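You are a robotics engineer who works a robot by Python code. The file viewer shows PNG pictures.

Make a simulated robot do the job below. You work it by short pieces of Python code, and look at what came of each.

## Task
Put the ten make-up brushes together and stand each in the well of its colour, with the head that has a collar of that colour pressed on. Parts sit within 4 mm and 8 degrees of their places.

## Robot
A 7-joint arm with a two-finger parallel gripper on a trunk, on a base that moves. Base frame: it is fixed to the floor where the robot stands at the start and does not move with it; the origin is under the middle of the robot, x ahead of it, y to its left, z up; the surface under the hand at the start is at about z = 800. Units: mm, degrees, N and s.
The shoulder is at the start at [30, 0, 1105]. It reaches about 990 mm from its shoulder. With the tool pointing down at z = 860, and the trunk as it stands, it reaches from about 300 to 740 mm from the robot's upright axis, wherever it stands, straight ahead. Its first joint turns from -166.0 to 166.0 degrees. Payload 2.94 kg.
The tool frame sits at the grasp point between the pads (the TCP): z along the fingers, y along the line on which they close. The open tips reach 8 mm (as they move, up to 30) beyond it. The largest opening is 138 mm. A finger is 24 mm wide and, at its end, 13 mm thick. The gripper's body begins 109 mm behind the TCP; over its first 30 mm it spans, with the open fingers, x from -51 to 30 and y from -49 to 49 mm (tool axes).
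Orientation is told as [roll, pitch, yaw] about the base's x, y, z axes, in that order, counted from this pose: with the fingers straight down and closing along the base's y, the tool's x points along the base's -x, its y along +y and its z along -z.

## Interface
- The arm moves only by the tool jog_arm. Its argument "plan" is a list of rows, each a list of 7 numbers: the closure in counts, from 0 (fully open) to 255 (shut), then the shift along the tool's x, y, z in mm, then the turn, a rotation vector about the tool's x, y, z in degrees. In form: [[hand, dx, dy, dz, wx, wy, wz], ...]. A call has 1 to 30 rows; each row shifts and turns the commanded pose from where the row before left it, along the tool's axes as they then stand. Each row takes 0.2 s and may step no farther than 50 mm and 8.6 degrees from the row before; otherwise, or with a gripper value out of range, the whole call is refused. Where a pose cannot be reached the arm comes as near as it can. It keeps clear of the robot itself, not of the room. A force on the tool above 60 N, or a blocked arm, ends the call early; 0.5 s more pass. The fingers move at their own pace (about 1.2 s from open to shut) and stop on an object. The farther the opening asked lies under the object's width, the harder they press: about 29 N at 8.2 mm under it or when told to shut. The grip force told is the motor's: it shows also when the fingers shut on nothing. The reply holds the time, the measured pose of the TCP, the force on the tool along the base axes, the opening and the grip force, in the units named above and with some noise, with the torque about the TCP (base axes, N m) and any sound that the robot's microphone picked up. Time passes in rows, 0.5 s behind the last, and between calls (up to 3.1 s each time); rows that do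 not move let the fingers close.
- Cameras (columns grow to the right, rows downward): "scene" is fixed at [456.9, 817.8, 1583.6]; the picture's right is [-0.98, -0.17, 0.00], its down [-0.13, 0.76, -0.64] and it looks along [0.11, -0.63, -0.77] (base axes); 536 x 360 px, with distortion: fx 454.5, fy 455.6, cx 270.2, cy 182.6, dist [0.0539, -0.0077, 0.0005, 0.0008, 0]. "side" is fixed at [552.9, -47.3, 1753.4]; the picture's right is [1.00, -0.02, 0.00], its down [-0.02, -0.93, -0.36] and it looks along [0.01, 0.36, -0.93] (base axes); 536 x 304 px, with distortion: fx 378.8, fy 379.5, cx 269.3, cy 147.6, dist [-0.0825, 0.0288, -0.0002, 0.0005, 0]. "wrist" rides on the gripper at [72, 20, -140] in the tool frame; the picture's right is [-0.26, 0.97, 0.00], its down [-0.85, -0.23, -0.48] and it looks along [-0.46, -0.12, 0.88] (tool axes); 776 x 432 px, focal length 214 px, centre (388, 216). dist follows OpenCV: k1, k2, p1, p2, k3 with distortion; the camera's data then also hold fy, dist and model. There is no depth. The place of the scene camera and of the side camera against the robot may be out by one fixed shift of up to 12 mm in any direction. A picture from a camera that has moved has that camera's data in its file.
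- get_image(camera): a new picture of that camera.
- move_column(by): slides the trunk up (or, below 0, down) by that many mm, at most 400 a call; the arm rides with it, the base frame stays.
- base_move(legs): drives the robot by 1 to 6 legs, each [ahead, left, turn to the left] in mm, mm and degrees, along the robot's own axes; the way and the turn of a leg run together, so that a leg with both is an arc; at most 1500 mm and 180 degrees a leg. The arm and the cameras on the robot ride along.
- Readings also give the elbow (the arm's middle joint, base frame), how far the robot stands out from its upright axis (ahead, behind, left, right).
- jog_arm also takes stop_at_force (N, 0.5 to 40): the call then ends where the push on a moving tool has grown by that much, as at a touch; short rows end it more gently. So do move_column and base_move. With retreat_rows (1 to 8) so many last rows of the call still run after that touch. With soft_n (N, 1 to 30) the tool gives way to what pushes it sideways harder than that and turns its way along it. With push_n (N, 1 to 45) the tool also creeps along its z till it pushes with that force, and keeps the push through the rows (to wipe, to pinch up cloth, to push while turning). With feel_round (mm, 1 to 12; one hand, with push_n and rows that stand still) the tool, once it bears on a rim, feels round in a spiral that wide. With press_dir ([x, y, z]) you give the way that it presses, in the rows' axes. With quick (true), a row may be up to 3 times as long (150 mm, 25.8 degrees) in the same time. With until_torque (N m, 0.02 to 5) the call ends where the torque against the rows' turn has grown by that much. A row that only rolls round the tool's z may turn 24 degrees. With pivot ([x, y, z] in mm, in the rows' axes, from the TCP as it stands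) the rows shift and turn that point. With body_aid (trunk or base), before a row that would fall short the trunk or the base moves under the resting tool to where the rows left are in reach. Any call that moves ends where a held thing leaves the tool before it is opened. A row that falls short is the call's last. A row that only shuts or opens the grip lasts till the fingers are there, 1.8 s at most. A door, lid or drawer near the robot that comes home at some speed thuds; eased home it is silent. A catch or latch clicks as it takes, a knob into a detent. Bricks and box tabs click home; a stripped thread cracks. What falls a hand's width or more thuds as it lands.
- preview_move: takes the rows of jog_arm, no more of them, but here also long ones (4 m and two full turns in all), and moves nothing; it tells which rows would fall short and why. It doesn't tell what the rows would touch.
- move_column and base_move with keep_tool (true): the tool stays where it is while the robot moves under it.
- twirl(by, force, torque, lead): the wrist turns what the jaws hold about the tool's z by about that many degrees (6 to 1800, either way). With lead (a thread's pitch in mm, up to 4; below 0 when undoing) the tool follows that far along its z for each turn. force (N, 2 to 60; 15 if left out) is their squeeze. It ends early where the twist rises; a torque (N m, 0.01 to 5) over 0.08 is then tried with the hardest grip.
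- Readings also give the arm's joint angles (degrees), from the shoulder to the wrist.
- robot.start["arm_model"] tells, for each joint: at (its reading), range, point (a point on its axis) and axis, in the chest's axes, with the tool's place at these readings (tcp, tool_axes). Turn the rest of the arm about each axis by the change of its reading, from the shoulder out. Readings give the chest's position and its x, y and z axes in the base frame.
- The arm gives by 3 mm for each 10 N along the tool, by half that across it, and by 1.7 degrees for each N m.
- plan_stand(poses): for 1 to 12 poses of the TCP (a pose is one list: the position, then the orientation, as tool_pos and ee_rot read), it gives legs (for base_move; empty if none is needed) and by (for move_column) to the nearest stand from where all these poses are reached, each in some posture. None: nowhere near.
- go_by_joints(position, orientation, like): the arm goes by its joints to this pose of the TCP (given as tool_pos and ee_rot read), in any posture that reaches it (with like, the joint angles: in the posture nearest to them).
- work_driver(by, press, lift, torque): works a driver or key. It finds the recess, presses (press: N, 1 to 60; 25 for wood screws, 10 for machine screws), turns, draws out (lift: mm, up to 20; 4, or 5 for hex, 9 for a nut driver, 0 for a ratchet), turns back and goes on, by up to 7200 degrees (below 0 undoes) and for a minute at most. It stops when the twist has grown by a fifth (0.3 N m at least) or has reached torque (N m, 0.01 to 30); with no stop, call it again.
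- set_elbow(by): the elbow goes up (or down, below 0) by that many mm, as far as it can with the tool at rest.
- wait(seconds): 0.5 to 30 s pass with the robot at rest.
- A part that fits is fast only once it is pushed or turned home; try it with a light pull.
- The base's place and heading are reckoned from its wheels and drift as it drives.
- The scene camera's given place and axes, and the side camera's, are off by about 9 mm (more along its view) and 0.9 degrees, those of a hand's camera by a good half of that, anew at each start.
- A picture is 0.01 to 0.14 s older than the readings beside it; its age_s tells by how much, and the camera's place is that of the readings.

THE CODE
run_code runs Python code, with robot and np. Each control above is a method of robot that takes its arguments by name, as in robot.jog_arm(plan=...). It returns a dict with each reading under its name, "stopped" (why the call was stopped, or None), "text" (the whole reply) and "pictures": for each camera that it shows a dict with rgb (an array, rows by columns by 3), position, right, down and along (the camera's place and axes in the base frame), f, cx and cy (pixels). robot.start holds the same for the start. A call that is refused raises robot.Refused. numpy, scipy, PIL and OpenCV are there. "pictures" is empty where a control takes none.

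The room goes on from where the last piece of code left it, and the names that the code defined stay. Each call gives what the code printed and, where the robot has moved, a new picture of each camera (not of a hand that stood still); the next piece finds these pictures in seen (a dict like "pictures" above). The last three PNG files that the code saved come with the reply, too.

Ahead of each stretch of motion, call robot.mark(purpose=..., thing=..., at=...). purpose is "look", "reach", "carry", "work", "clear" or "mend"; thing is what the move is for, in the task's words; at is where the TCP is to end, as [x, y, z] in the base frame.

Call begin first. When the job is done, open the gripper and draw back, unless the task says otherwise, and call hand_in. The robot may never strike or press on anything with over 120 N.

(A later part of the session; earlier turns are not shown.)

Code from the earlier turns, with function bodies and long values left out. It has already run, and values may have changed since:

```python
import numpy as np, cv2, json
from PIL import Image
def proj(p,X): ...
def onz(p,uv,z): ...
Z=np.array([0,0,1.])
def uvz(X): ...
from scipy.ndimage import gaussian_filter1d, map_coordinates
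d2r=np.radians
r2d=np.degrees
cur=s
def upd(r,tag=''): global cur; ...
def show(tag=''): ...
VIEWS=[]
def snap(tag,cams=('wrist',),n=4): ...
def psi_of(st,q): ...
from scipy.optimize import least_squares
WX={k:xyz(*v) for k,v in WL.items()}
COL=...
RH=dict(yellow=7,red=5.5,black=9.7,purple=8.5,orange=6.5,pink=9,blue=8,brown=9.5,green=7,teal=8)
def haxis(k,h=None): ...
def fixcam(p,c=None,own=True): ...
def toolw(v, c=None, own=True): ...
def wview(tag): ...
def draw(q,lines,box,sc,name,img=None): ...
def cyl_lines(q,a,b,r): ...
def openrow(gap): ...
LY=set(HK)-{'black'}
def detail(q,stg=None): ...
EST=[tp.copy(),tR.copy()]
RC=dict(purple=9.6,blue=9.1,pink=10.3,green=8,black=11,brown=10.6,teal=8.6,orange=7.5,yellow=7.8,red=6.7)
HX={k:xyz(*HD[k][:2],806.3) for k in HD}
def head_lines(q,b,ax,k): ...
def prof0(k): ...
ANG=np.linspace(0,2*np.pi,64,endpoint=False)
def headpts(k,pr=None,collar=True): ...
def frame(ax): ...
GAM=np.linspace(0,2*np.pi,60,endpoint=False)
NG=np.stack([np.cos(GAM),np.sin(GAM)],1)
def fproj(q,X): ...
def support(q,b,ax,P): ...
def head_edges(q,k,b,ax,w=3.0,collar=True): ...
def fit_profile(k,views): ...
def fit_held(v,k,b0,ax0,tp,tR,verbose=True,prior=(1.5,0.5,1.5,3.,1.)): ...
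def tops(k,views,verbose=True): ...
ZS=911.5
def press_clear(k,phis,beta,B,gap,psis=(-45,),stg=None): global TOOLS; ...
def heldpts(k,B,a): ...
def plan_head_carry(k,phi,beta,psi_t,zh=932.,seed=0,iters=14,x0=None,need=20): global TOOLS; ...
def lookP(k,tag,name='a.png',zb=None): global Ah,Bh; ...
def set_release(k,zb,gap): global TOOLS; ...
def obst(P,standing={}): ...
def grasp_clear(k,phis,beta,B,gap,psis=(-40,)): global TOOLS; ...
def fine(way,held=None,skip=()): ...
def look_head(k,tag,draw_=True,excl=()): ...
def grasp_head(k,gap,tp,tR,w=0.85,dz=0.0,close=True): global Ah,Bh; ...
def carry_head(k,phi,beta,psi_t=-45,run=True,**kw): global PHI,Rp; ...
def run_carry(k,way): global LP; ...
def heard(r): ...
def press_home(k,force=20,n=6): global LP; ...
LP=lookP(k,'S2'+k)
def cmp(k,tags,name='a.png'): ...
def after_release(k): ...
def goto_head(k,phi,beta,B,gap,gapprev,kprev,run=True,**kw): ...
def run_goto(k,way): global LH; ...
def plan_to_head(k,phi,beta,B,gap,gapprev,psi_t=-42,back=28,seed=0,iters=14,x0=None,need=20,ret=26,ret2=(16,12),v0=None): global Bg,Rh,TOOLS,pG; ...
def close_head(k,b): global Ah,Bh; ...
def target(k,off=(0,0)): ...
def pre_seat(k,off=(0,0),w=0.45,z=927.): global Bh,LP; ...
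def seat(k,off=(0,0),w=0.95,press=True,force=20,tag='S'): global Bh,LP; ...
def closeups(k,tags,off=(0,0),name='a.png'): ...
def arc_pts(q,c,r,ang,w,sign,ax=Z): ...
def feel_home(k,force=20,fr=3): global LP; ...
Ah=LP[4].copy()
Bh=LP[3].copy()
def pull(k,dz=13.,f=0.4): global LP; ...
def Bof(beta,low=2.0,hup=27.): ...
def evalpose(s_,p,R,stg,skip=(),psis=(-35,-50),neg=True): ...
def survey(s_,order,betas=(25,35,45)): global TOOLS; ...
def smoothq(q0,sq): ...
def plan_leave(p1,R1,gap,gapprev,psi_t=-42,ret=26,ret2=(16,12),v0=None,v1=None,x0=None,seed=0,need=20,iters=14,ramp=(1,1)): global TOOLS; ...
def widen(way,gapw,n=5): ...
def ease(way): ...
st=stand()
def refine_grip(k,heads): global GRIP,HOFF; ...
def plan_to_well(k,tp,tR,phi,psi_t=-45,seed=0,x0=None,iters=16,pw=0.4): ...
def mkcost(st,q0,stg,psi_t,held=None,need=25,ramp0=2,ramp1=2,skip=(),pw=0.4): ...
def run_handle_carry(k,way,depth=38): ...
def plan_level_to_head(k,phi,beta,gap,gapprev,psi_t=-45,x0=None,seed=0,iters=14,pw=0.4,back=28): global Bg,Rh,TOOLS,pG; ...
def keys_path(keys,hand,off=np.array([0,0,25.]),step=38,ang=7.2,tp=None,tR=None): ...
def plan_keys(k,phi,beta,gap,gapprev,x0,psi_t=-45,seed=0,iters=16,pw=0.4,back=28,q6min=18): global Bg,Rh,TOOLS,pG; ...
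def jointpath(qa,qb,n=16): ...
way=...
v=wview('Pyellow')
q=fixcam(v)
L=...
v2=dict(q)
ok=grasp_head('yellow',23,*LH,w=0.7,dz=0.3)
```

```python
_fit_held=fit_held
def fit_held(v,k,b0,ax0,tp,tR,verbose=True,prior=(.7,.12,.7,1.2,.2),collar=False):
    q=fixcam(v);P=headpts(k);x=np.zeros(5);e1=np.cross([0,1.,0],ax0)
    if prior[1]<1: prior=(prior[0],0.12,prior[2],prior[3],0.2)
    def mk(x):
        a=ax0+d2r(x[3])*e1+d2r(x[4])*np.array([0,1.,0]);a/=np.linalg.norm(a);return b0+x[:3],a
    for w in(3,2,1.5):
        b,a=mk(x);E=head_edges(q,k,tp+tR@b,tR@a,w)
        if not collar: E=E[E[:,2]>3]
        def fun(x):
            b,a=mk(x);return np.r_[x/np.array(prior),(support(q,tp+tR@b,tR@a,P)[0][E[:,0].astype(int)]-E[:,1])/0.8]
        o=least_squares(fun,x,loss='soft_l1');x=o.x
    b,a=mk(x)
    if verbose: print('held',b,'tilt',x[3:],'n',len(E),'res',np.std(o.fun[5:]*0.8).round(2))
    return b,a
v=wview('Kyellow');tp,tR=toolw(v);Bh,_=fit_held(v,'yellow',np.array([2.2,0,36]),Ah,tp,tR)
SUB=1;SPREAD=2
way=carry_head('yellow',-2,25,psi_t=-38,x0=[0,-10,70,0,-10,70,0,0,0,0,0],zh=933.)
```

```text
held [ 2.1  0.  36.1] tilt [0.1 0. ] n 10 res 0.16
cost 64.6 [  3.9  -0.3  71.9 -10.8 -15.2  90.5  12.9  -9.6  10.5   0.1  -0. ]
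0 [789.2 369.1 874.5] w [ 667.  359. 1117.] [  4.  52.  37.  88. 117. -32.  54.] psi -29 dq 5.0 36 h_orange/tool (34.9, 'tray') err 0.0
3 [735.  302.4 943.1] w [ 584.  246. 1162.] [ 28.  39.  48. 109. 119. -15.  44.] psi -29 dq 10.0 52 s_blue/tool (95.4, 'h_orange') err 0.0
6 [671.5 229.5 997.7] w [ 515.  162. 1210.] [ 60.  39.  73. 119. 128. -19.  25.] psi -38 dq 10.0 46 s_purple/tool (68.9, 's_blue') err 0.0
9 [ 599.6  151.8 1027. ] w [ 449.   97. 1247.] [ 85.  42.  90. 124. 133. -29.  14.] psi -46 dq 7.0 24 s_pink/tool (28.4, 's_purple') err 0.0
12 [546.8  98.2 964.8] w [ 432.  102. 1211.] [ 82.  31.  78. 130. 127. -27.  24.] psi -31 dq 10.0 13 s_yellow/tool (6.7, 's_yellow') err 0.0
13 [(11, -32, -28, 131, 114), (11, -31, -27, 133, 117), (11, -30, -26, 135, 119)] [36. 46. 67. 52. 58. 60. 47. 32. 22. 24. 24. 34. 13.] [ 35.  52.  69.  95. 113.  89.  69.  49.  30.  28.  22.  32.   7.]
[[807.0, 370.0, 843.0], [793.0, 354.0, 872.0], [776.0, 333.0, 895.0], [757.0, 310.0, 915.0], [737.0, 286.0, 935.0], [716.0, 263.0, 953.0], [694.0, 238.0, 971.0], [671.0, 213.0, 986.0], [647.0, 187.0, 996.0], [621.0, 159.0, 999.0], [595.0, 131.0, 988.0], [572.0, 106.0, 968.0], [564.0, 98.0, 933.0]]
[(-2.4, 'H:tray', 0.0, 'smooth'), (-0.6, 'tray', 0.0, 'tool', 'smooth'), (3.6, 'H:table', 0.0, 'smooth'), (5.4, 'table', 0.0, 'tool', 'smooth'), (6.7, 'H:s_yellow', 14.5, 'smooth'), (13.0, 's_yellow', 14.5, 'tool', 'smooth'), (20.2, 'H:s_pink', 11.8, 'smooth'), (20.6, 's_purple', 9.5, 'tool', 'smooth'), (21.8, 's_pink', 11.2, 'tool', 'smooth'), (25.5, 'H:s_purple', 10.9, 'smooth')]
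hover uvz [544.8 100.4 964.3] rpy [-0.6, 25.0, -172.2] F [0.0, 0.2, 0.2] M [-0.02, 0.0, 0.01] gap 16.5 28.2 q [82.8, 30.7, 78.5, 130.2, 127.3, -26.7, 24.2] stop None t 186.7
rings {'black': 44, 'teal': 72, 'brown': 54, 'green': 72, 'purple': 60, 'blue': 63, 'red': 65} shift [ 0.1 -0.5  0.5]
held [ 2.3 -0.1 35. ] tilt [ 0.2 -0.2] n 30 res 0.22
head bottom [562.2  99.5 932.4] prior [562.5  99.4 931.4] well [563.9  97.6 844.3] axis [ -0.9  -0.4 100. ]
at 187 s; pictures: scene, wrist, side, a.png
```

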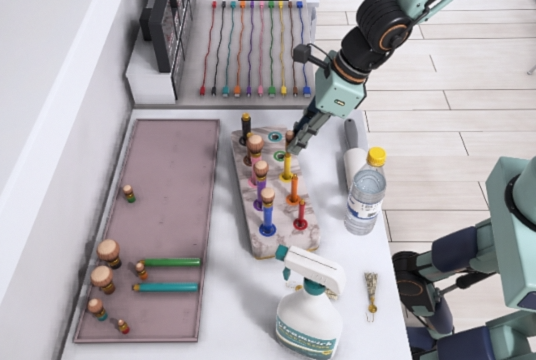

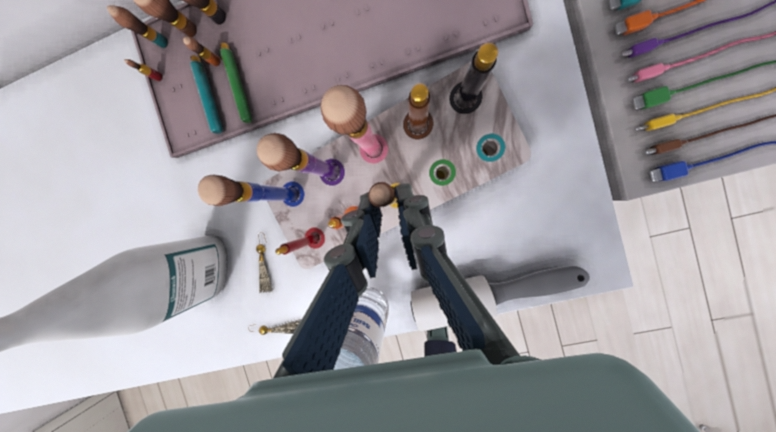

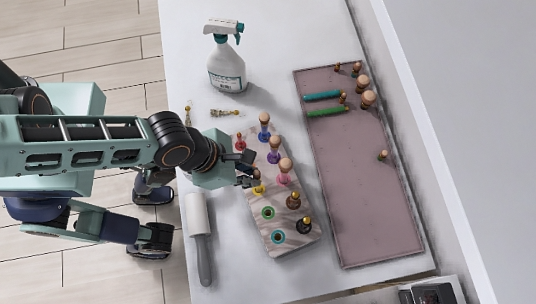

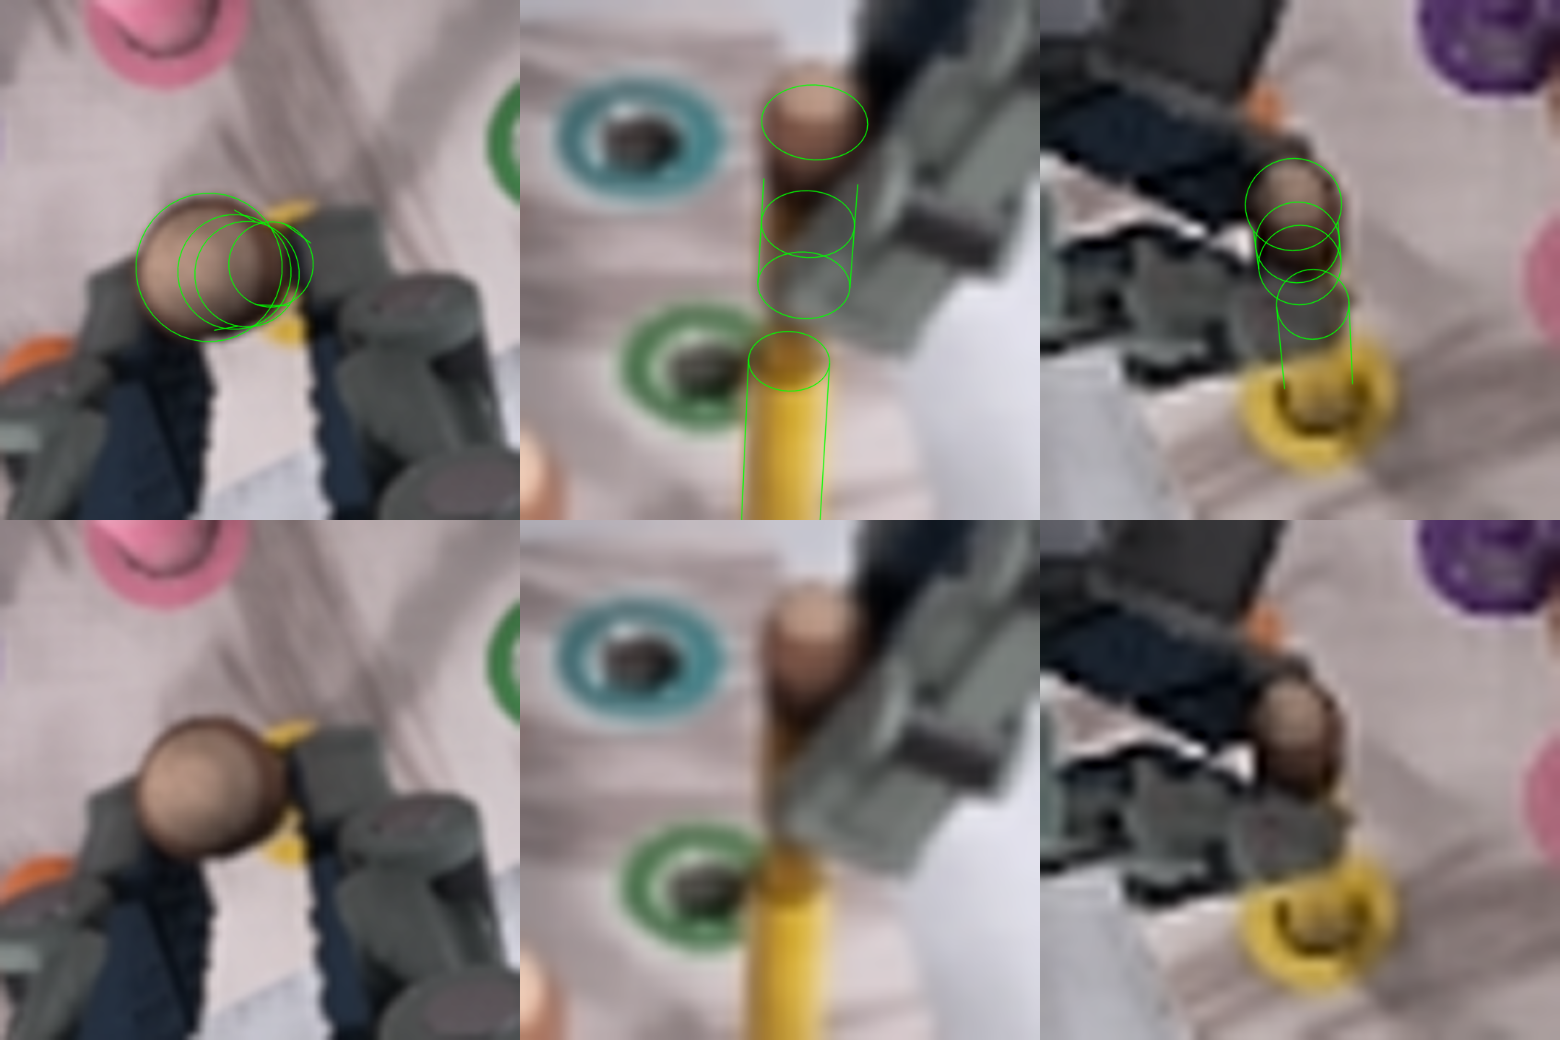

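```python
def handle_pts(k,zs=ZS+0.3):
    rs=RH[k]-2.3;pr=[(850,RH[k]),(zs,RH[k]),(zs+10.3,rs),(zs+11.5,rs-0.6),(zs+12,rs-1.5)]
    return np.array([(r*np.cos(a),r*np.sin(a),z) for z,r in pr for a in ANG])
def top_edges(q,k,x,w=2.0):
    P=handle_pts(k);P=P+np.r_[WX[k][:2],0]+np.outer((P[:,2]-825)/(918-825),np.r_[x[:2],0])+Z*x[2]
    if ((P-q['position'])@q['along']).min()<40: return None
    uv=fproj(q,P);s_=uv@NG.T;i=s_.argmax(0);return s_[i,np.arange(len(GAM))],uv[i],P[i,2]
def top_obs(q,k,x,w):
    t=top_edges(q,k,x)
    if t is None: return None
    h,uv,zz=t;ss=np.arange(-w-1.5,w+1.51,0.125);G=(uv[:,None,:]+ss[None,:,None]*NG[:,None,:]).astype(np.float32)
    im=cv2.remap(q['f32'].astype(np.float32),G[...,0],G[...,1],cv2.INTER_CUBIC);out=[];H_,W_=q['rgb'].shape[:2]
    for j in range(len(GAM)):
        if zz[j]<905 or not(8<uv[j,0]<W_-8 and 8<uv[j,1]<H_-8): continue
        lum=im[j].mean(1);g=np.linalg.norm(np.gradient(gaussian_filter1d(im[j],4,axis=0),axis=0),axis=1)*8;g[:12]=0;g[-12:]=0;i=np.argmax(g)
        a=im[j,i-12];o=im[j,min(len(ss)-1,i+12)];ca=a/a.sum();co=o/o.sum()
        if g[i]<10 or i in(12,len(ss)-13) or np.ptp(co)>0.075 or o.mean()<110: continue   # plain light background only
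        if zz[j]>914 and not(ca[0]>0.37 and ca[2]<0.27): continue
        if zz[j]<914 and np.linalg.norm(ca-np.array(COL[k])/sum(COL[k]))>0.2: continue
        out.append((j,h[j]+ss[i]))
    return np.array(out) if len(out)>=8 else None
def fit_top(k,views,verbose=True):
    x=np.zeros(4);Q=[fixcam(v) for v in views]
    for w in(3,1.5,1.2):
        O=[(q,top_obs(q,k,x,w)) for q in Q];O=[(q,o) for q,o in O if o is not None]
        def fun(x): return np.concatenate([x/[3,3,1.0,0.5]]+[(top_edges(q,k,x)[0][o[:,0].astype(int)]+x[3]-o[:,1])/1.0 for q,o in O])
        o_=least_squares(fun,x,loss='soft_l1',f_scale=0.5);x=o_.x
    sd=np.sqrt(np.diag(np.linalg.inv(o_.jac.T@o_.jac)))
    if verbose: print(k,'top',uvz(np.r_[x[:2],x[2]]),'bias',x[3].round(2),'sd',sd.round(2),'rms',np.std(o_.fun[4:]).round(2) if O else None,[(q['tag'],len(o)) for q,o in O])
    return uvz(np.r_[x[:2],x[2]])
def good_views(since):
    i0=[i for i,v in enumerate(VIEWS) if v['tag']==since][0]
    return [v for v in VIEWS[i0:] if v['cam']=='wrist' and len(v.get('obs',{}))>=2 and v['tag'][0] in 'VWSTUXHIR']
TOP={}
for kk,since in(('yellow','Ryellow'),('orange','Rorange'),('red','Rred'),('black','H2'),('brown','Rbrown')):
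    vs=[v for v in good_views(since) if not(v['tag'].endswith(kk) and v['tag'][0]!='R')];TOP[kk]=fit_top(kk,vs)
```

```text
yellow top [ 0.2 -0.1 -1.1] bias -0.14 sd [0.1 0.1 0.3 0.1] rms 0.31 [('Vblue', 32), ('Sblue', 32), ('Tblue', 28), ('Ublue', 32), ('Xblue', 32), ('Vpurple', 20), ('Spurple', 15), ('S2purple', 24), ('Tpurple', 22), ('Upurple', 19), ('Vpink', 19), ('Wpink', 22), ('Spink', 20), ('Tpink', 23), ('Upink', 26), ('Xpink', 26), ('Hbrown', 16)]
orange top [ 0.1  0.6 -0.1] bias -0.47 sd [0.1 0.2 0.2 0.2] rms 0.38 [('Rorange', 18), ('Hpink', 25), ('Ipink', 19), ('Rpink', 16), ('Iyellow', 17), ('Ryellow', 17), ('Vpurple', 13), ('Spurple', 16), ('S2purple', 16), ('Tpurple', 15), ('Upurple', 20), ('Xpurple', 18), ('Hbrown', 26), ('Vyellow', 8)]
red top [ 0.2  0.3 -0.2] bias -0.23 sd [0.1 0.1 0.2 0.1] rms 0.41 [('Rred', 30), ('Hpurple', 22), ('Ipurple', 22), ('Rpurple', 22), ('Iorange', 18), ('Rorange', 16), ('Hpink', 19), ('Ipink', 29), ('Rpink', 12), ('Hyellow', 11), ('Iyellow', 25), ('Ryellow', 24), ('Vblue', 13), ('Sblue', 12), ('Ublue', 9), ('Xblue', 19), ('Tpurple', 12), ('Vpink', 16), ('Wpink', 15), ('Spink', 23), ('Upink', 9), ('Hbrown', 13), ('Vyellow', 30)]
black top [-0.4  0.2 -0.9] bias 0.53 sd [0.1 0.1 0.1 0.1] rms 0.28 [('Hpink', 22), ('Ipink', 18), ('Rpink', 25), ('Hyellow', 20), ('Iyellow', 27), ('Ryellow', 23), ('Vblue', 18), ('Vpurple', 18), ('Spurple', 18), ('S2purple', 18), ('Tpurple', 15), ('Upurple', 13), ('Xpurple', 26), ('Vpink', 21), ('Wpink', 19), ('Spink', 19), ('Tpink', 17), ('Upink', 17), ('Xpink', 19), ('Hbrown', 16), ('Vyellow', 16)]
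brown top [-0.7  0.6 -0. ] bias 0.12 sd [0.7 0.5 1.  0.5] rms 0.17 [('Vyellow', 19)]
at 187 s; pictures: none, as the robot has not moved
```

```python
FB=0.0;k='yellow'
def where(k,off):
    o,tp,tR,b_,a_=LP;b=tp+tR@Bh;d=uvz(b-target(k,off));print('>>> head offset from spigot',d[:2],'z',d[2].round(1));return d
pre_seat('yellow',TOP['yellow'][:2],w=0.8,z=926.5);d=where(k,TOP[k][:2])
```

```text
meas-est [-1.6  1.6 -1.6] [ 0.4 -0.3 -0. ]
near uvz [546.1  98.7 957.4] rpy [0.2, 24.8, -172.0] F [0.1, 0.5, 0.7] M [-0.02, -0.03, 0.0] gap 16.5 28.2 q [80.6, 30.6, 76.1, 130.0, 126.1, -26.4, 25.2] stop None t 187.5
rings {'black': 48, 'teal': 72, 'brown': 54, 'green': 72, 'pink': 45, 'purple': 60, 'blue': 63, 'red': 65} shift [-0.5  0.2  0.7]
held [ 2.4 -0.1 34.8] tilt [ 0.2 -0.2] n 30 res 0.21
head bottom [563.3  97.5 926. ] prior [563.6  97.4 925.1] well [563.9  97.6 844.3] axis [  0.1   0.6 100. ]
>>> head offset from spigot [-0.5 -0.1] z 925.1
at 187 s; pictures: scene, wrist, side, a.png
```

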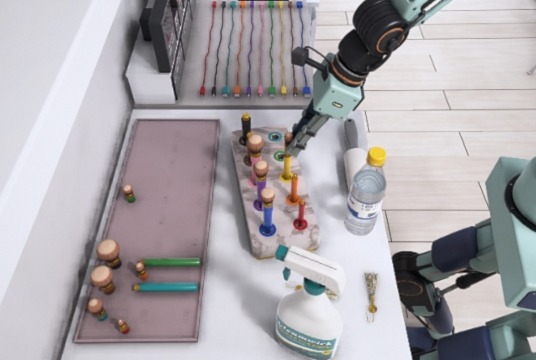

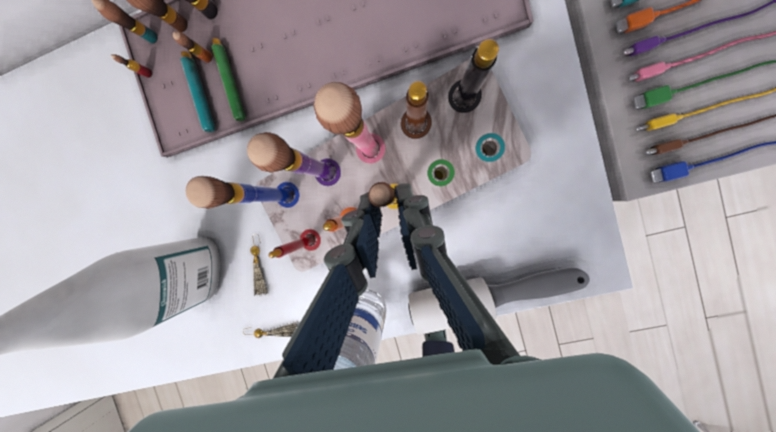

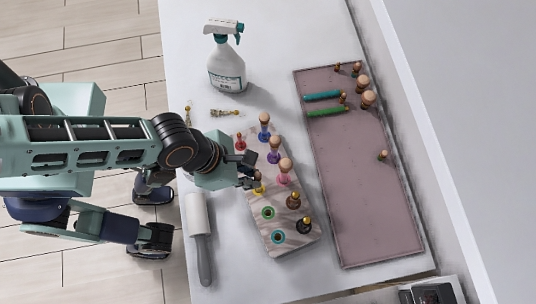

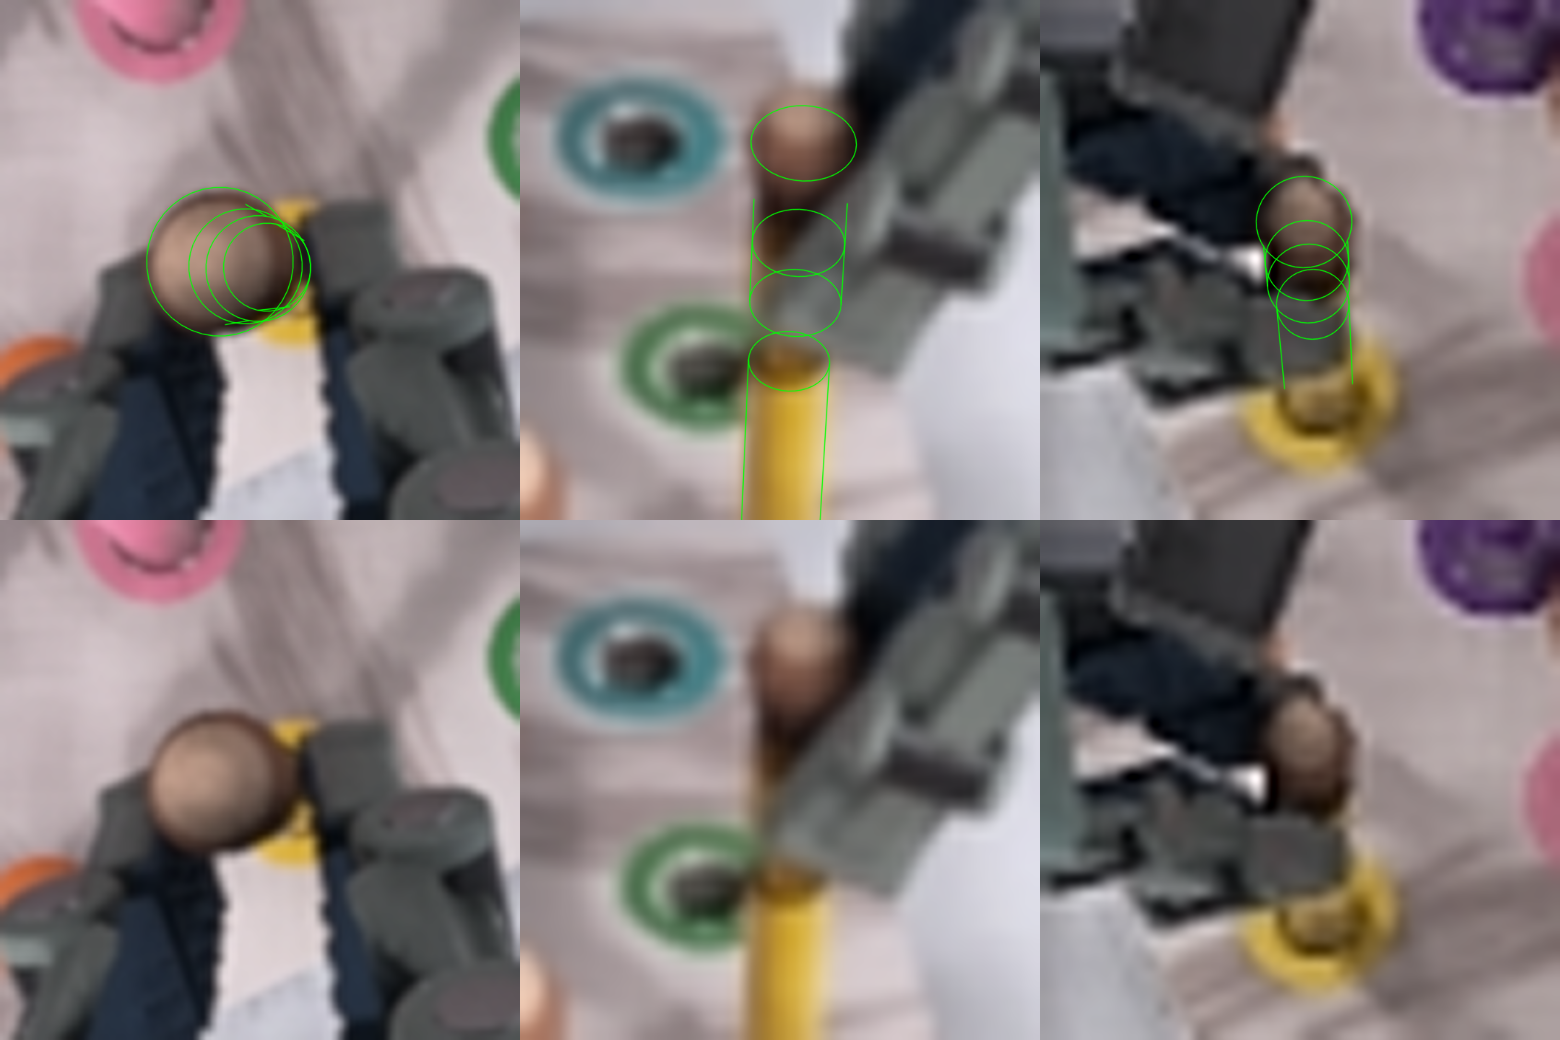

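```python
ok=seat('yellow',TOP['yellow'][:2]+[0.15,0]);print(ok)
```

```text
meas-est [-0.4 -0.  -1.3] [-0.1  0.3 -0. ]
seat uvz [545.1  96.2 951.3] rpy [0.0, 24.8, -172.0] F [-0.3, 0.0, -0.2] M [0.02, 0.0, -0.03] gap 16.5 28.2 q [79.6, 30.8, 74.2, 130.3, 124.8, -25.1, 25.9] stop stopped in row 5: the force on the tool changed by as much as was asked; the commanded pose now lies on the row's line, as far along as the tool got t 189.0
   (stopped; estimate reset to reading)
[]
rings {'black': 51, 'teal': 72, 'brown': 53, 'green': 72, 'pink': 44, 'purple': 62, 'blue': 63, 'red': 65} shift [-0.5 -0.3  0.1]
held [ 2.4 -0.1 34.9] tilt [ 0.2 -0.2] n 28 res 0.21
head bottom [562.7  95.4 919.3] prior [562.9  95.3 918.4] well [563.9  97.6 844.3] axis [ -0.1   0.5 100. ]
   meas-est [ 0.9 -0.3 -1.4] [-0.1 -0.1 -0. ]
press uvz [547.1  96.2 944.1] rpy [0.1, 25.9, -171.8] F [-0.3, 0.8, 20.1] M [0.1, -0.29, 0.01] gap 16.5 28.9 q [77.9, 30.3, 71.6, 131.1, 122.5, -22.2, 27.7] stop None t 190.4
['mean force: [-0.3, -0.02, 13.25]', 'heard: snap']
rings {'black': 55, 'teal': 72, 'brown': 54, 'green': 72, 'pink': 44, 'purple': 60, 'blue': 64, 'red': 65} shift [ 0.5  0.6 -0.9]
held [ 2.4 -0.1 34.8] tilt [ 0.2 -0.2] n 28 res 0.23
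head bottom [564.6  96.  914.1] prior [564.8  95.9 913.2] well [563.9  97.6 844.3] axis [ -2.1   0.7 100. ]
   meas-est [ 1.3  0.6 -5.5] [-0.1 -1.1  0.2]
pull uvz [545.5  97.2 951. ] rpy [0.0, 24.7, -172.2] F [0.2, -0.6, -0.2] M [0.0, 0.0, -0.01] gap 16.5 27.9 q [79.5, 30.5, 74.3, 130.4, 124.9, -25.0, 26.2] stop None t 191.5
[]
rings {'black': 51, 'teal': 72, 'brown': 52, 'green': 72, 'pink': 43, 'purple': 61, 'blue': 63, 'red': 65} shift [-0.   0.2 -0.4]
held [ 2.4 -0.1 34.8] tilt [ 0.2 -0.2] n 29 res 0.22
head bottom [562.6  96.4 919.9] prior [562.8  96.3 919. ] well [563.9  97.6 844.3] axis [ -0.2   0.6 100. ]
   meas-est [-1.4  0.5  6.1] [ 0.1  1.1 -0.4]
True
at 192 s; pictures: scene, wrist, side, a.png, b.png
```

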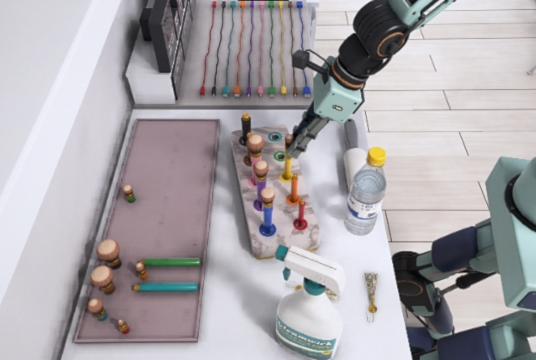

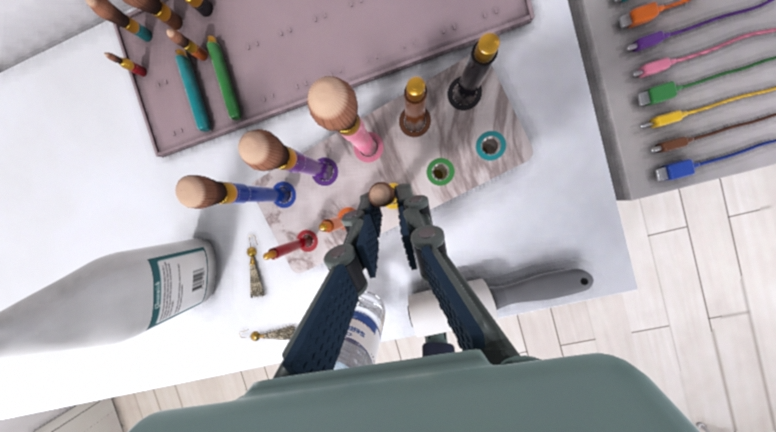

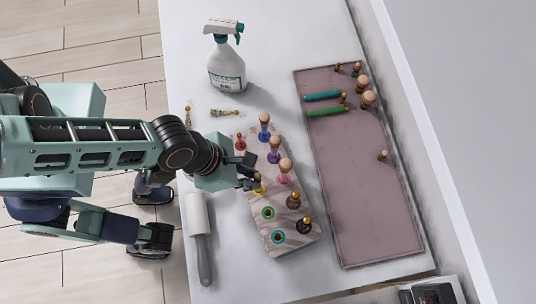

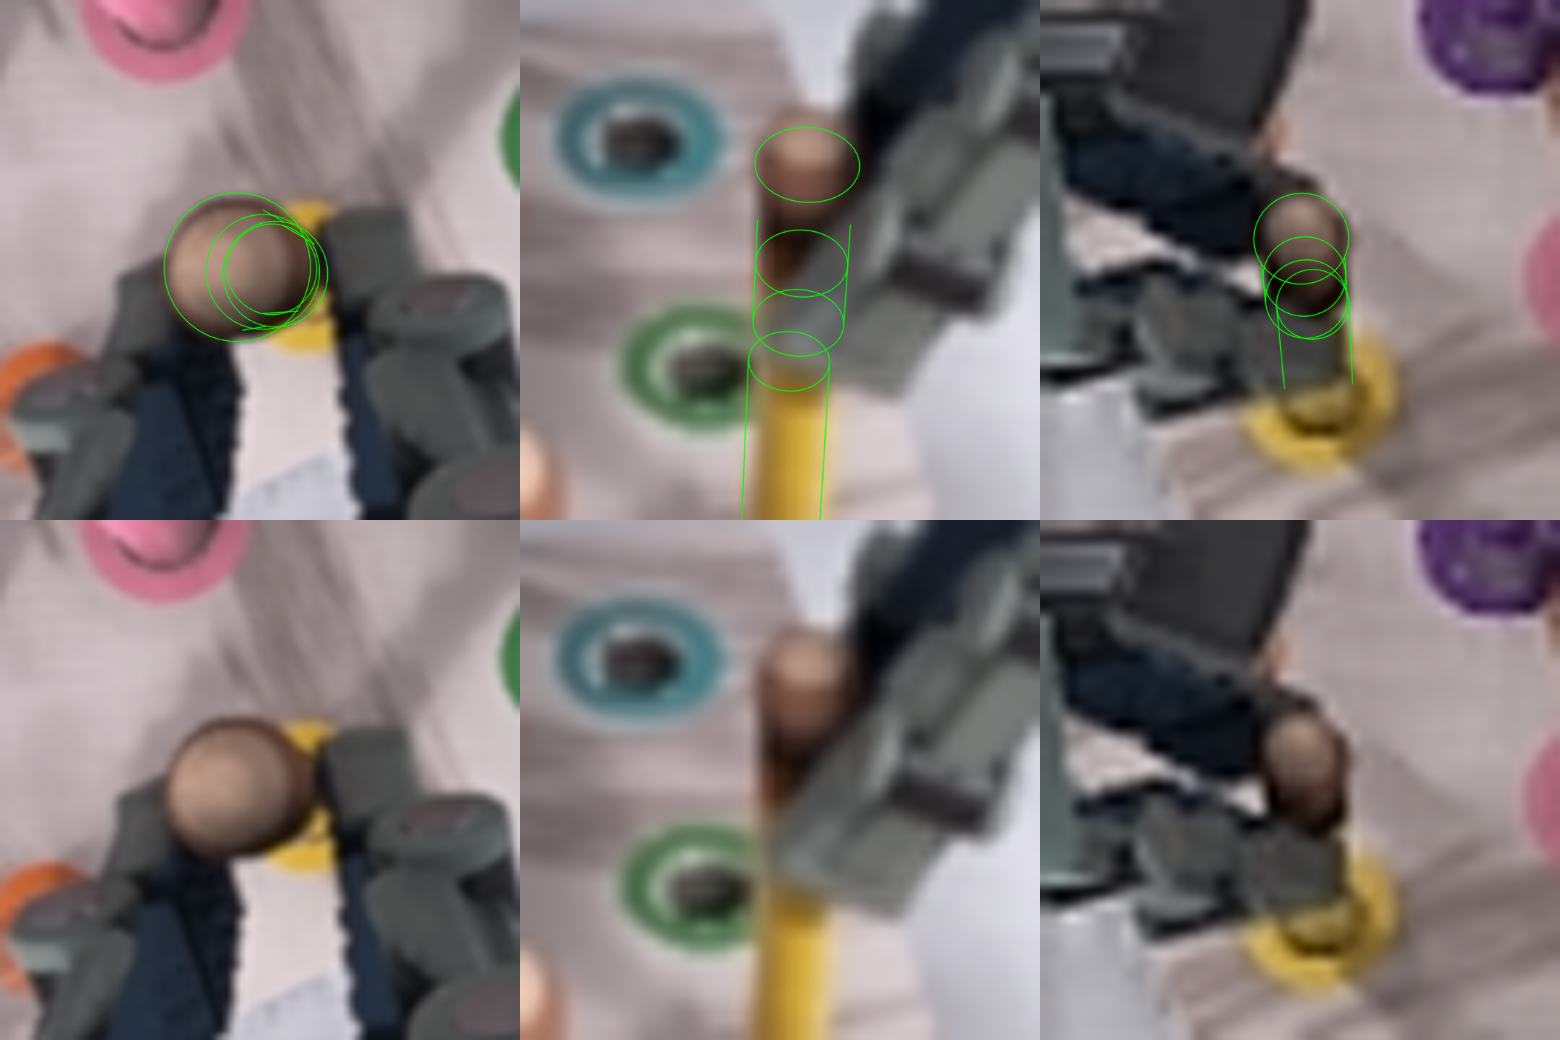

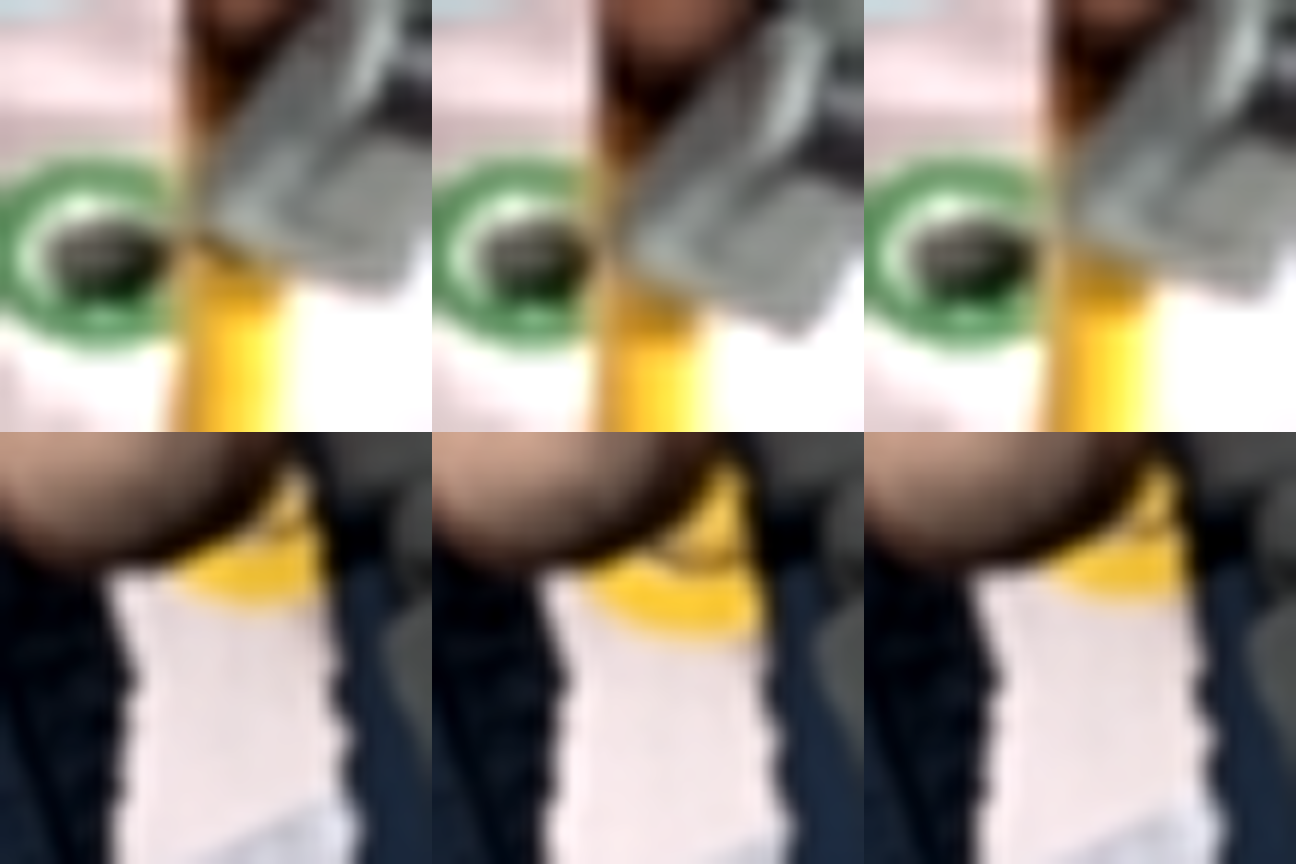

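```python
set_release('yellow',912.3,28);after_release('yellow')
q=fixcam(wview('Pyellow'))
for px in((305,10),(340,130),(400,370)): print('rim',uvz(onz(q,np.array([250+px[0]/5-0.4,110+px[1]/5-0.4]),808.1)))
Bred=Bof(25,low=4.5,hup=27.5);print(Bred)
grasp_clear('red',(-6,0,6),25,Bred,24,(-32,))
press_clear('red',(-44,-36,-28,-20),25,Bred,25,(-32,));press_clear('red',(-44,-36,-28,-20,0,10,20),15,Bof(15,4.5,27.5),25,(-32,))
```

```text
set uvz [546.4  98.7 944.9] rpy [0.0, 25.1, -172.1] F [0.6, -1.0, 3.1] M [0.02, -0.07, -0.02] gap 16.5 29.0 q [77.8, 30.2, 72.4, 130.8, 123.6, -23.7, 27.7] stop None t 192.2
open uvz [544.9  99.5 944.9] rpy [-0.1, 25.0, -172.1] F [-0.2, 0.2, -0.1] M [0.0, -0.02, 0.01] gap 28.4 0.0 q [77.7, 30.1, 72.1, 131.0, 123.4, -23.3, 27.9] stop None t 192.7
[]
held [ 3.9 -0.1 34.4] tilt [-0.2 -0.2] n 37 res 0.26
standing [564.4  98.6 914.4] [  0.3   0.3 100. ] well [563.9  97.6 844.3]
   meas-est [-0.1  1.5  0.1] [ 0.1 -0.1  0. ]
rim [904.2 431.8 808.1]
rim [879.8 430.8 808.1]
rim [830.8 430.8 808.1]
[ 0.4  0.  40.2]
-6 psi -32 q [  -7.   63.   36.   68.  -62.   44. -122.] [(4.3, 'tray', 'tool'), (10.3, 'table', 'tool'), (33.0, 'h_teal', 'tool'), (41.5, 'spray', 'fore')]
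0 psi -32 q [  -5.   63.   37.   70.  -60.   41. -129.] [(4.3, 'tray', 'tool'), (10.3, 'table', 'tool'), (30.4, 'h_teal', 'tool'), (45.2, 'spray', 'fore')]
6 psi -32 q [  -4.   63.   37.   71.  -58.   38. -138.] [(4.3, 'tray', 'tool'), (10.3, 'table', 'tool'), (27.8, 'h_teal', 'tool'), (50.3, 'spray', 'fore')]
-44 psi -32 q [ 47.  31.  78. 134. -74.  55. -65.] [(32.8, 's_blue', 'tool'), (38.5, 's_orange', 'tool')]
-36 psi -32 q [ 53.  31.  81. 136. -76.  51. -72.] [(35.2, 's_blue', 'tool'), (35.3, 's_orange', 'tool')]
-28 psi -32 q [ 58.  31.  84. 138. -78.  46. -80.] [(24.2, 'bottle', 'tool'), (32.6, 's_orange', 'tool')]
-20 psi -32 q [ 63.  31.  86. 140. -79.  42. -89.] [(16.6, 'bottle', 'tool'), (30.4, 's_orange', 'tool')]
-44 psi -32 q [ 50.  32.  76. 128. -60.  52. -82.] [(34.0, 's_blue', 'tool'), (40.0, 's_orange', 'tool')]
-36 psi -32 q [ 53.  31.  78. 129. -60.  49. -91.] [(36.5, 's_blue', 'tool'), (36.7, 's_orange', 'tool')]
-28 psi -32 q [  56.   31.   79.  130.  -60.   47. -100.] [(33.9, 's_orange', 'tool'), (36.1, 'bottle', 'tool')]
-20 psi -32 q [  59.   31.   80.  131.  -59.   44. -110.] [(31.5, 's_orange', 'tool'), (34.3, 'bottle', 'tool')]
0 psi -32 q [  65.   31.   81.  132.  -54.   39. -137.] [(28.6, 's_orange', 'tool'), (32.7, 'bottle', 'tool')]
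10 psi -32 q [  66.   31.   80.  131.  -49.   37. -153.] [(29.1, 's_orange', 'tool'), (33.0, 'bottle', 'tool')]
20 psi -32 q [  67.   31.   79.  130.  -44.   36. -169.] [(28.4, 's_orange', 'tool'), (32.4, 'bottle', 'tool')]
at 193 s; pictures: scene, wrist, side
```

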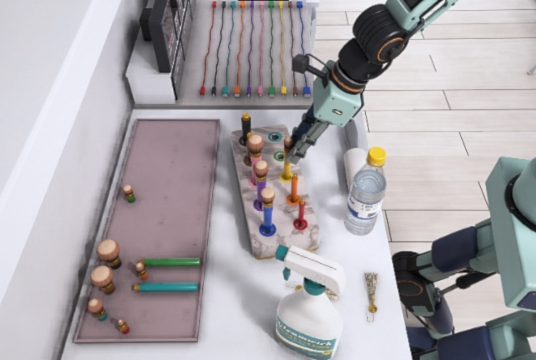

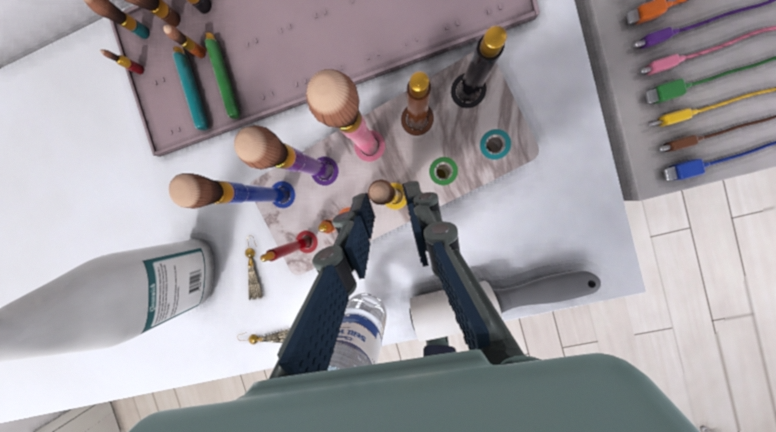

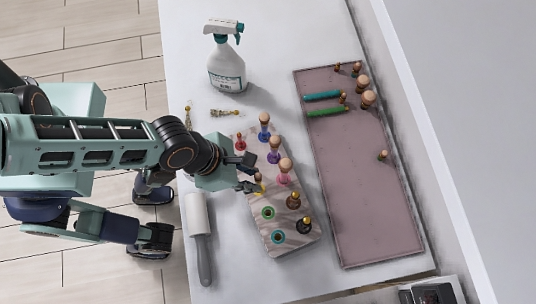

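```python
def Bmid(beta,h0=8.,x0=0.):
    b=d2r(beta);return np.array([x0-h0*np.sin(b),0,29.5+h0*np.cos(b)])
Bred=Bmid(15,8,1.5);grasp_clear('red',(0,6),15,Bred,24,(-32,))
k='red';way=goto_head('red',3,15,Bred,24,28,'yellow',psi_t=-33,ret=26,ret2=(14,14),v0=Z*16,x0=[0,0,50,0,0,50,0,0,0,0,0])
```

```text
0 psi -32 q [ -10.   69.   34.   50.  -43.   56. -148.] [(4.3, 'tray', 'tool'), (10.3, 'table', 'tool'), (26.3, 'h_teal', 'tool'), (48.4, 'h_brown', 'tool')]
6 psi -32 q [  -9.   69.   35.   50.  -41.   55. -155.] [(4.3, 'tray', 'tool'), (10.3, 'table', 'tool'), (23.8, 'h_teal', 'tool'), (46.3, 'h_brown', 'tool')]
cost 64.7 [ 12.6  13.6  52.3  -8.2  -4.8  61.   15.9 -17.1   7.1  -0.1  -0.1]
0 [535.4  99.1 967.5] w [ 421.  104. 1214.] [ 86.  30.  81. 131. 128. -27.  23.] psi -31 dq 9.0 5 s_yellow/tool  err 0.0
3 [ 566.7  138.7 1021.5] w [ 432.  122. 1257.] [ 89.  32.  92. 128. 135. -30.  21.] psi -35 dq 6.0 30 s_yellow/tool  err 0.0
6 [ 642.   219.  1021.3] w [ 482.  170. 1236.] [ 68.  31.  79. 124. 131. -18.  29.] psi -32 dq 7.0 35 s_purple/tool  err 0.0
9 [713.3 296.3 989.1] w [ 551.  230. 1197.] [ 38.  34.  57. 114. 125. -12.  39.] psi -29 dq 10.0 82 s_blue/tool  err 0.0
12 [782.8 371.4 948. ] w [ 665.  336. 1190.] [ 13.  48.  50.  88. 126. -38.  40.] psi -35 dq 11.0 61 cab/wrist  err 0.0
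15 [835.2 415.  869.5] w [ 765.  411. 1132.] [ -5.  68.  45.  53. 128. -59.  32.] psi -41 dq 8.0 6 h_red/tool  err 0.0
16 [(10, -43, -60, 132, 122), (10, -41, -59, 135, 126), (11, -38, -58, 138, 130)] [ 5. 15. 28. 30. 24. 21. 35. 57. 68. 82. 69. 67. 61. 49. 34.  6.] 
[[548.0, 99.0, 941.0], [542.0, 99.0, 968.0], [555.0, 113.0, 992.0], [581.0, 140.0, 996.0], [607.0, 168.0, 998.0], [633.0, 196.0, 1000.0], [659.0, 224.0, 998.0], [684.0, 252.0, 991.0], [708.0, 278.0, 980.0], [731.0, 303.0, 967.0], [753.0, 328.0, 953.0], [775.0, 352.0, 939.0], [795.0, 375.0, 922.0], [815.0, 396.0, 902.0], [833.0, 412.0, 876.0], [843.0, 415.0, 841.0]]
[(5.0, 's_yellow', 0.2, 'tool', 'smooth'), (6.4, 'h_red', 16.9, 'tool', 'smooth'), (20.0, 's_purple', 6.8, 'tool', 'smooth'), (26.6, 's_orange', 0.0, 'tool', 'smooth'), (27.6, 's_pink', 5.4, 'tool', 'smooth')]
Pred uvz [834.  412.5 873.4] rpy [-0.1, 14.8, -167.1] F [0.8, 0.1, 0.0] M [-0.01, -0.01, 0.0] gap 23.4 0.1 q [-4.5, 68.3, 46.5, 53.7, 127.0, -60.1, 32.6] stop None t 197.1
view shift [ 0.1 -0.7 -2.3] [-0.49, -0.01, -0.14] {'red': (24, 0.3), 'orange': (32, 0.45), 'black': (55, 0.38), 'brown': (20, 0.34), 'teal': (36, 0.57)}
tcp [834.8 410.9 871. ] [-0.4 -0.2 -0. ] head in tool [-0.1 -4.4 66.8]
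at 197 s; pictures: scene, wrist, side, a.png
```

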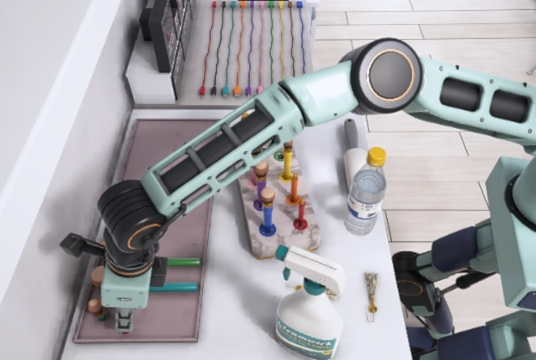

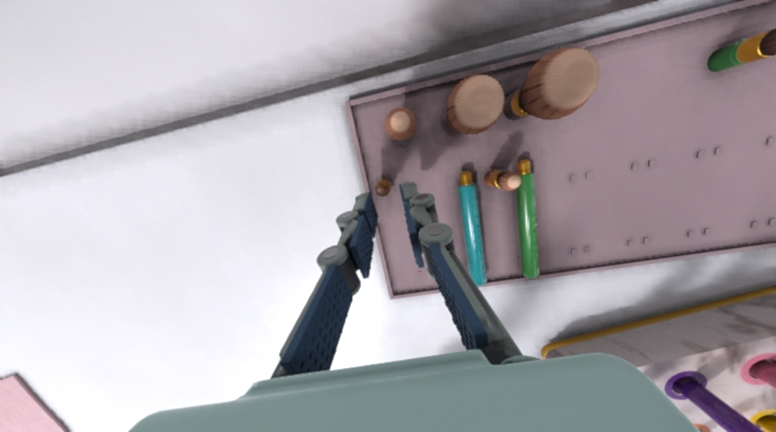

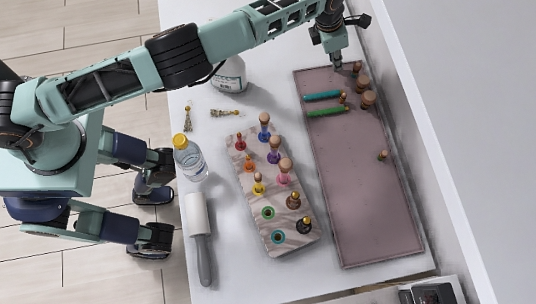

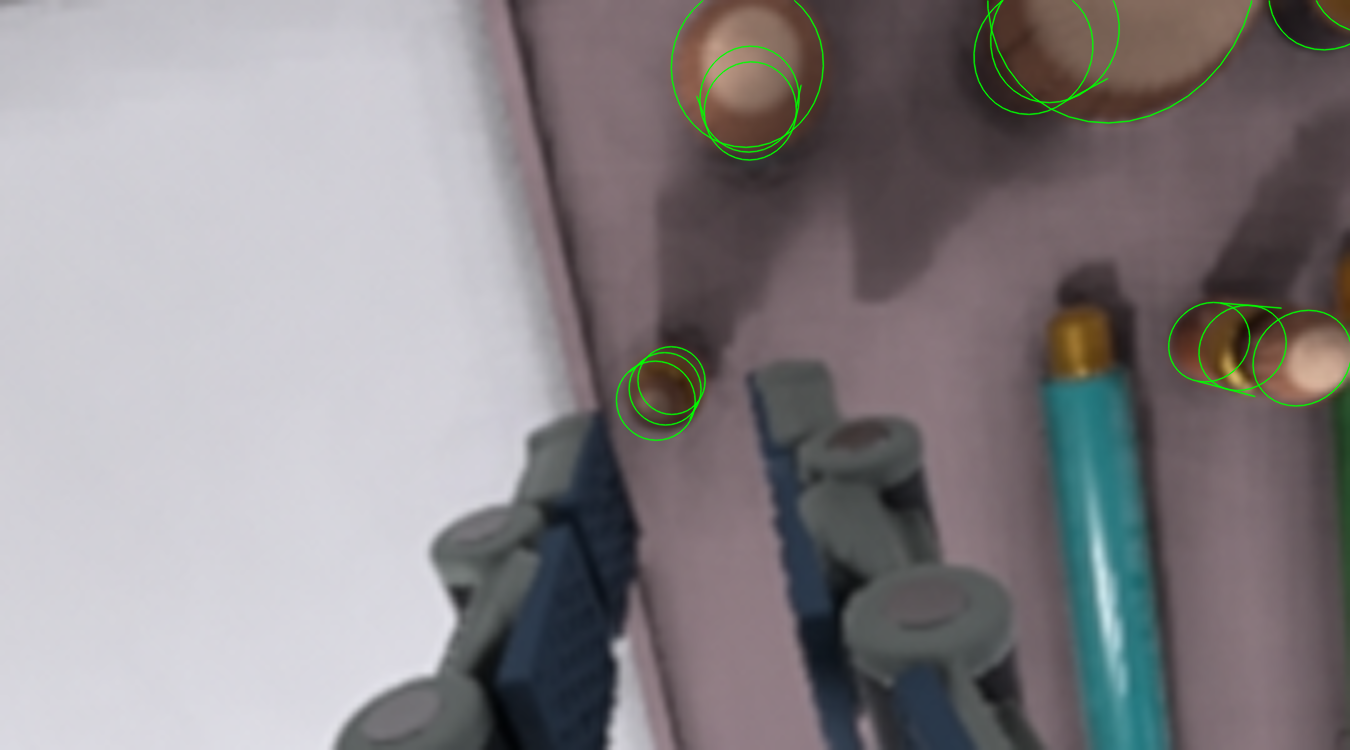

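```python
def close_head(k,b):
    global Bh,Ah
    r=upd(robot.jog_arm(plan=[openrow(2*RC[k]-10)]),'close');show('close');print(heard(r))
    o=snap('K'+k,('wrist',));v=o['wrist'];tp,tR=toolw(v);b0=b.copy();b0[1]=0;Ah=EST[1].T@Z;Ah[1]=0;Ah/=np.linalg.norm(Ah)
    b_,a_=fit_held(v,k,b0,Ah,tp,tR);Bh=b_;print('Bh',Bh,'2RC',2*RC[k])
    q=fixcam(v);q2=dict(q);q2['rgb']=np.clip(v['f32']*1.5-15,0,255).astype(np.uint8)
    Image.fromarray(np.hstack([draw(q2,head_lines(q,tp+tR@b_,tR@a_,k),(350,150,420,225),9,None),draw(q2,[],(350,150,420,225),9,None)])).save('b.png')
    return cur['grip_force']>20 and -1.5<cur['finger_gap']-2*RC[k]<3.5 and np.linalg.norm(b_-b0)<2 and r2d(np.arccos(min(1,a_@Ah)))<3.5
ok=grasp_head('red',24,*LH,w=0.85);print(ok)
```

```text
meas-est [-0.5 -4.   1.5] [-0.4  0.2 -0.1]
in uvz [841.3 418.2 843.7] rpy [-0.1, 14.7, -167.0] F [0.7, 0.3, -0.3] M [-0.04, 0.02, -0.02] gap 23.4 0.1 q [-6.3, 72.3, 45.8, 49.8, 126.1, -59.1, 31.9] stop None t 198.8
view shift [ 0.6  0.1 -1.5] [-0.58, 0.02, -0.1] {'red': (17, 0.29), 'orange': (29, 0.52), 'black': (36, 0.56), 'brown': (21, 0.43), 'teal': (36, 0.42)}
tcp [842.8 417.2 841.6] [-0.5 -0.3 -0. ] head in tool [-0.7  1.5 36.3]
   meas-est [ 0.4  1.8 -0.8] [-0.5  0.2 -0.1]
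close uvz [841.3 418.3 843.7] rpy [-0.6, 14.8, -167.3] F [-0.5, -0.5, 0.2] M [-0.01, 0.0, -0.06] gap 14.5 28.8 q [-6.0, 72.2, 46.0, 50.1, 126.3, -58.8, 31.8] stop None t 199.3
['mean force: [-0.2, 0.31, -0.15]']
held [-0.9 -0.  36.2] tilt [ 0.4 -0. ] n 15 res 0.19
Bh [-0.9 -0.  36.2] 2RC 13.4
True
at 199 s; pictures: scene, wrist, side, a.png, b.png
```

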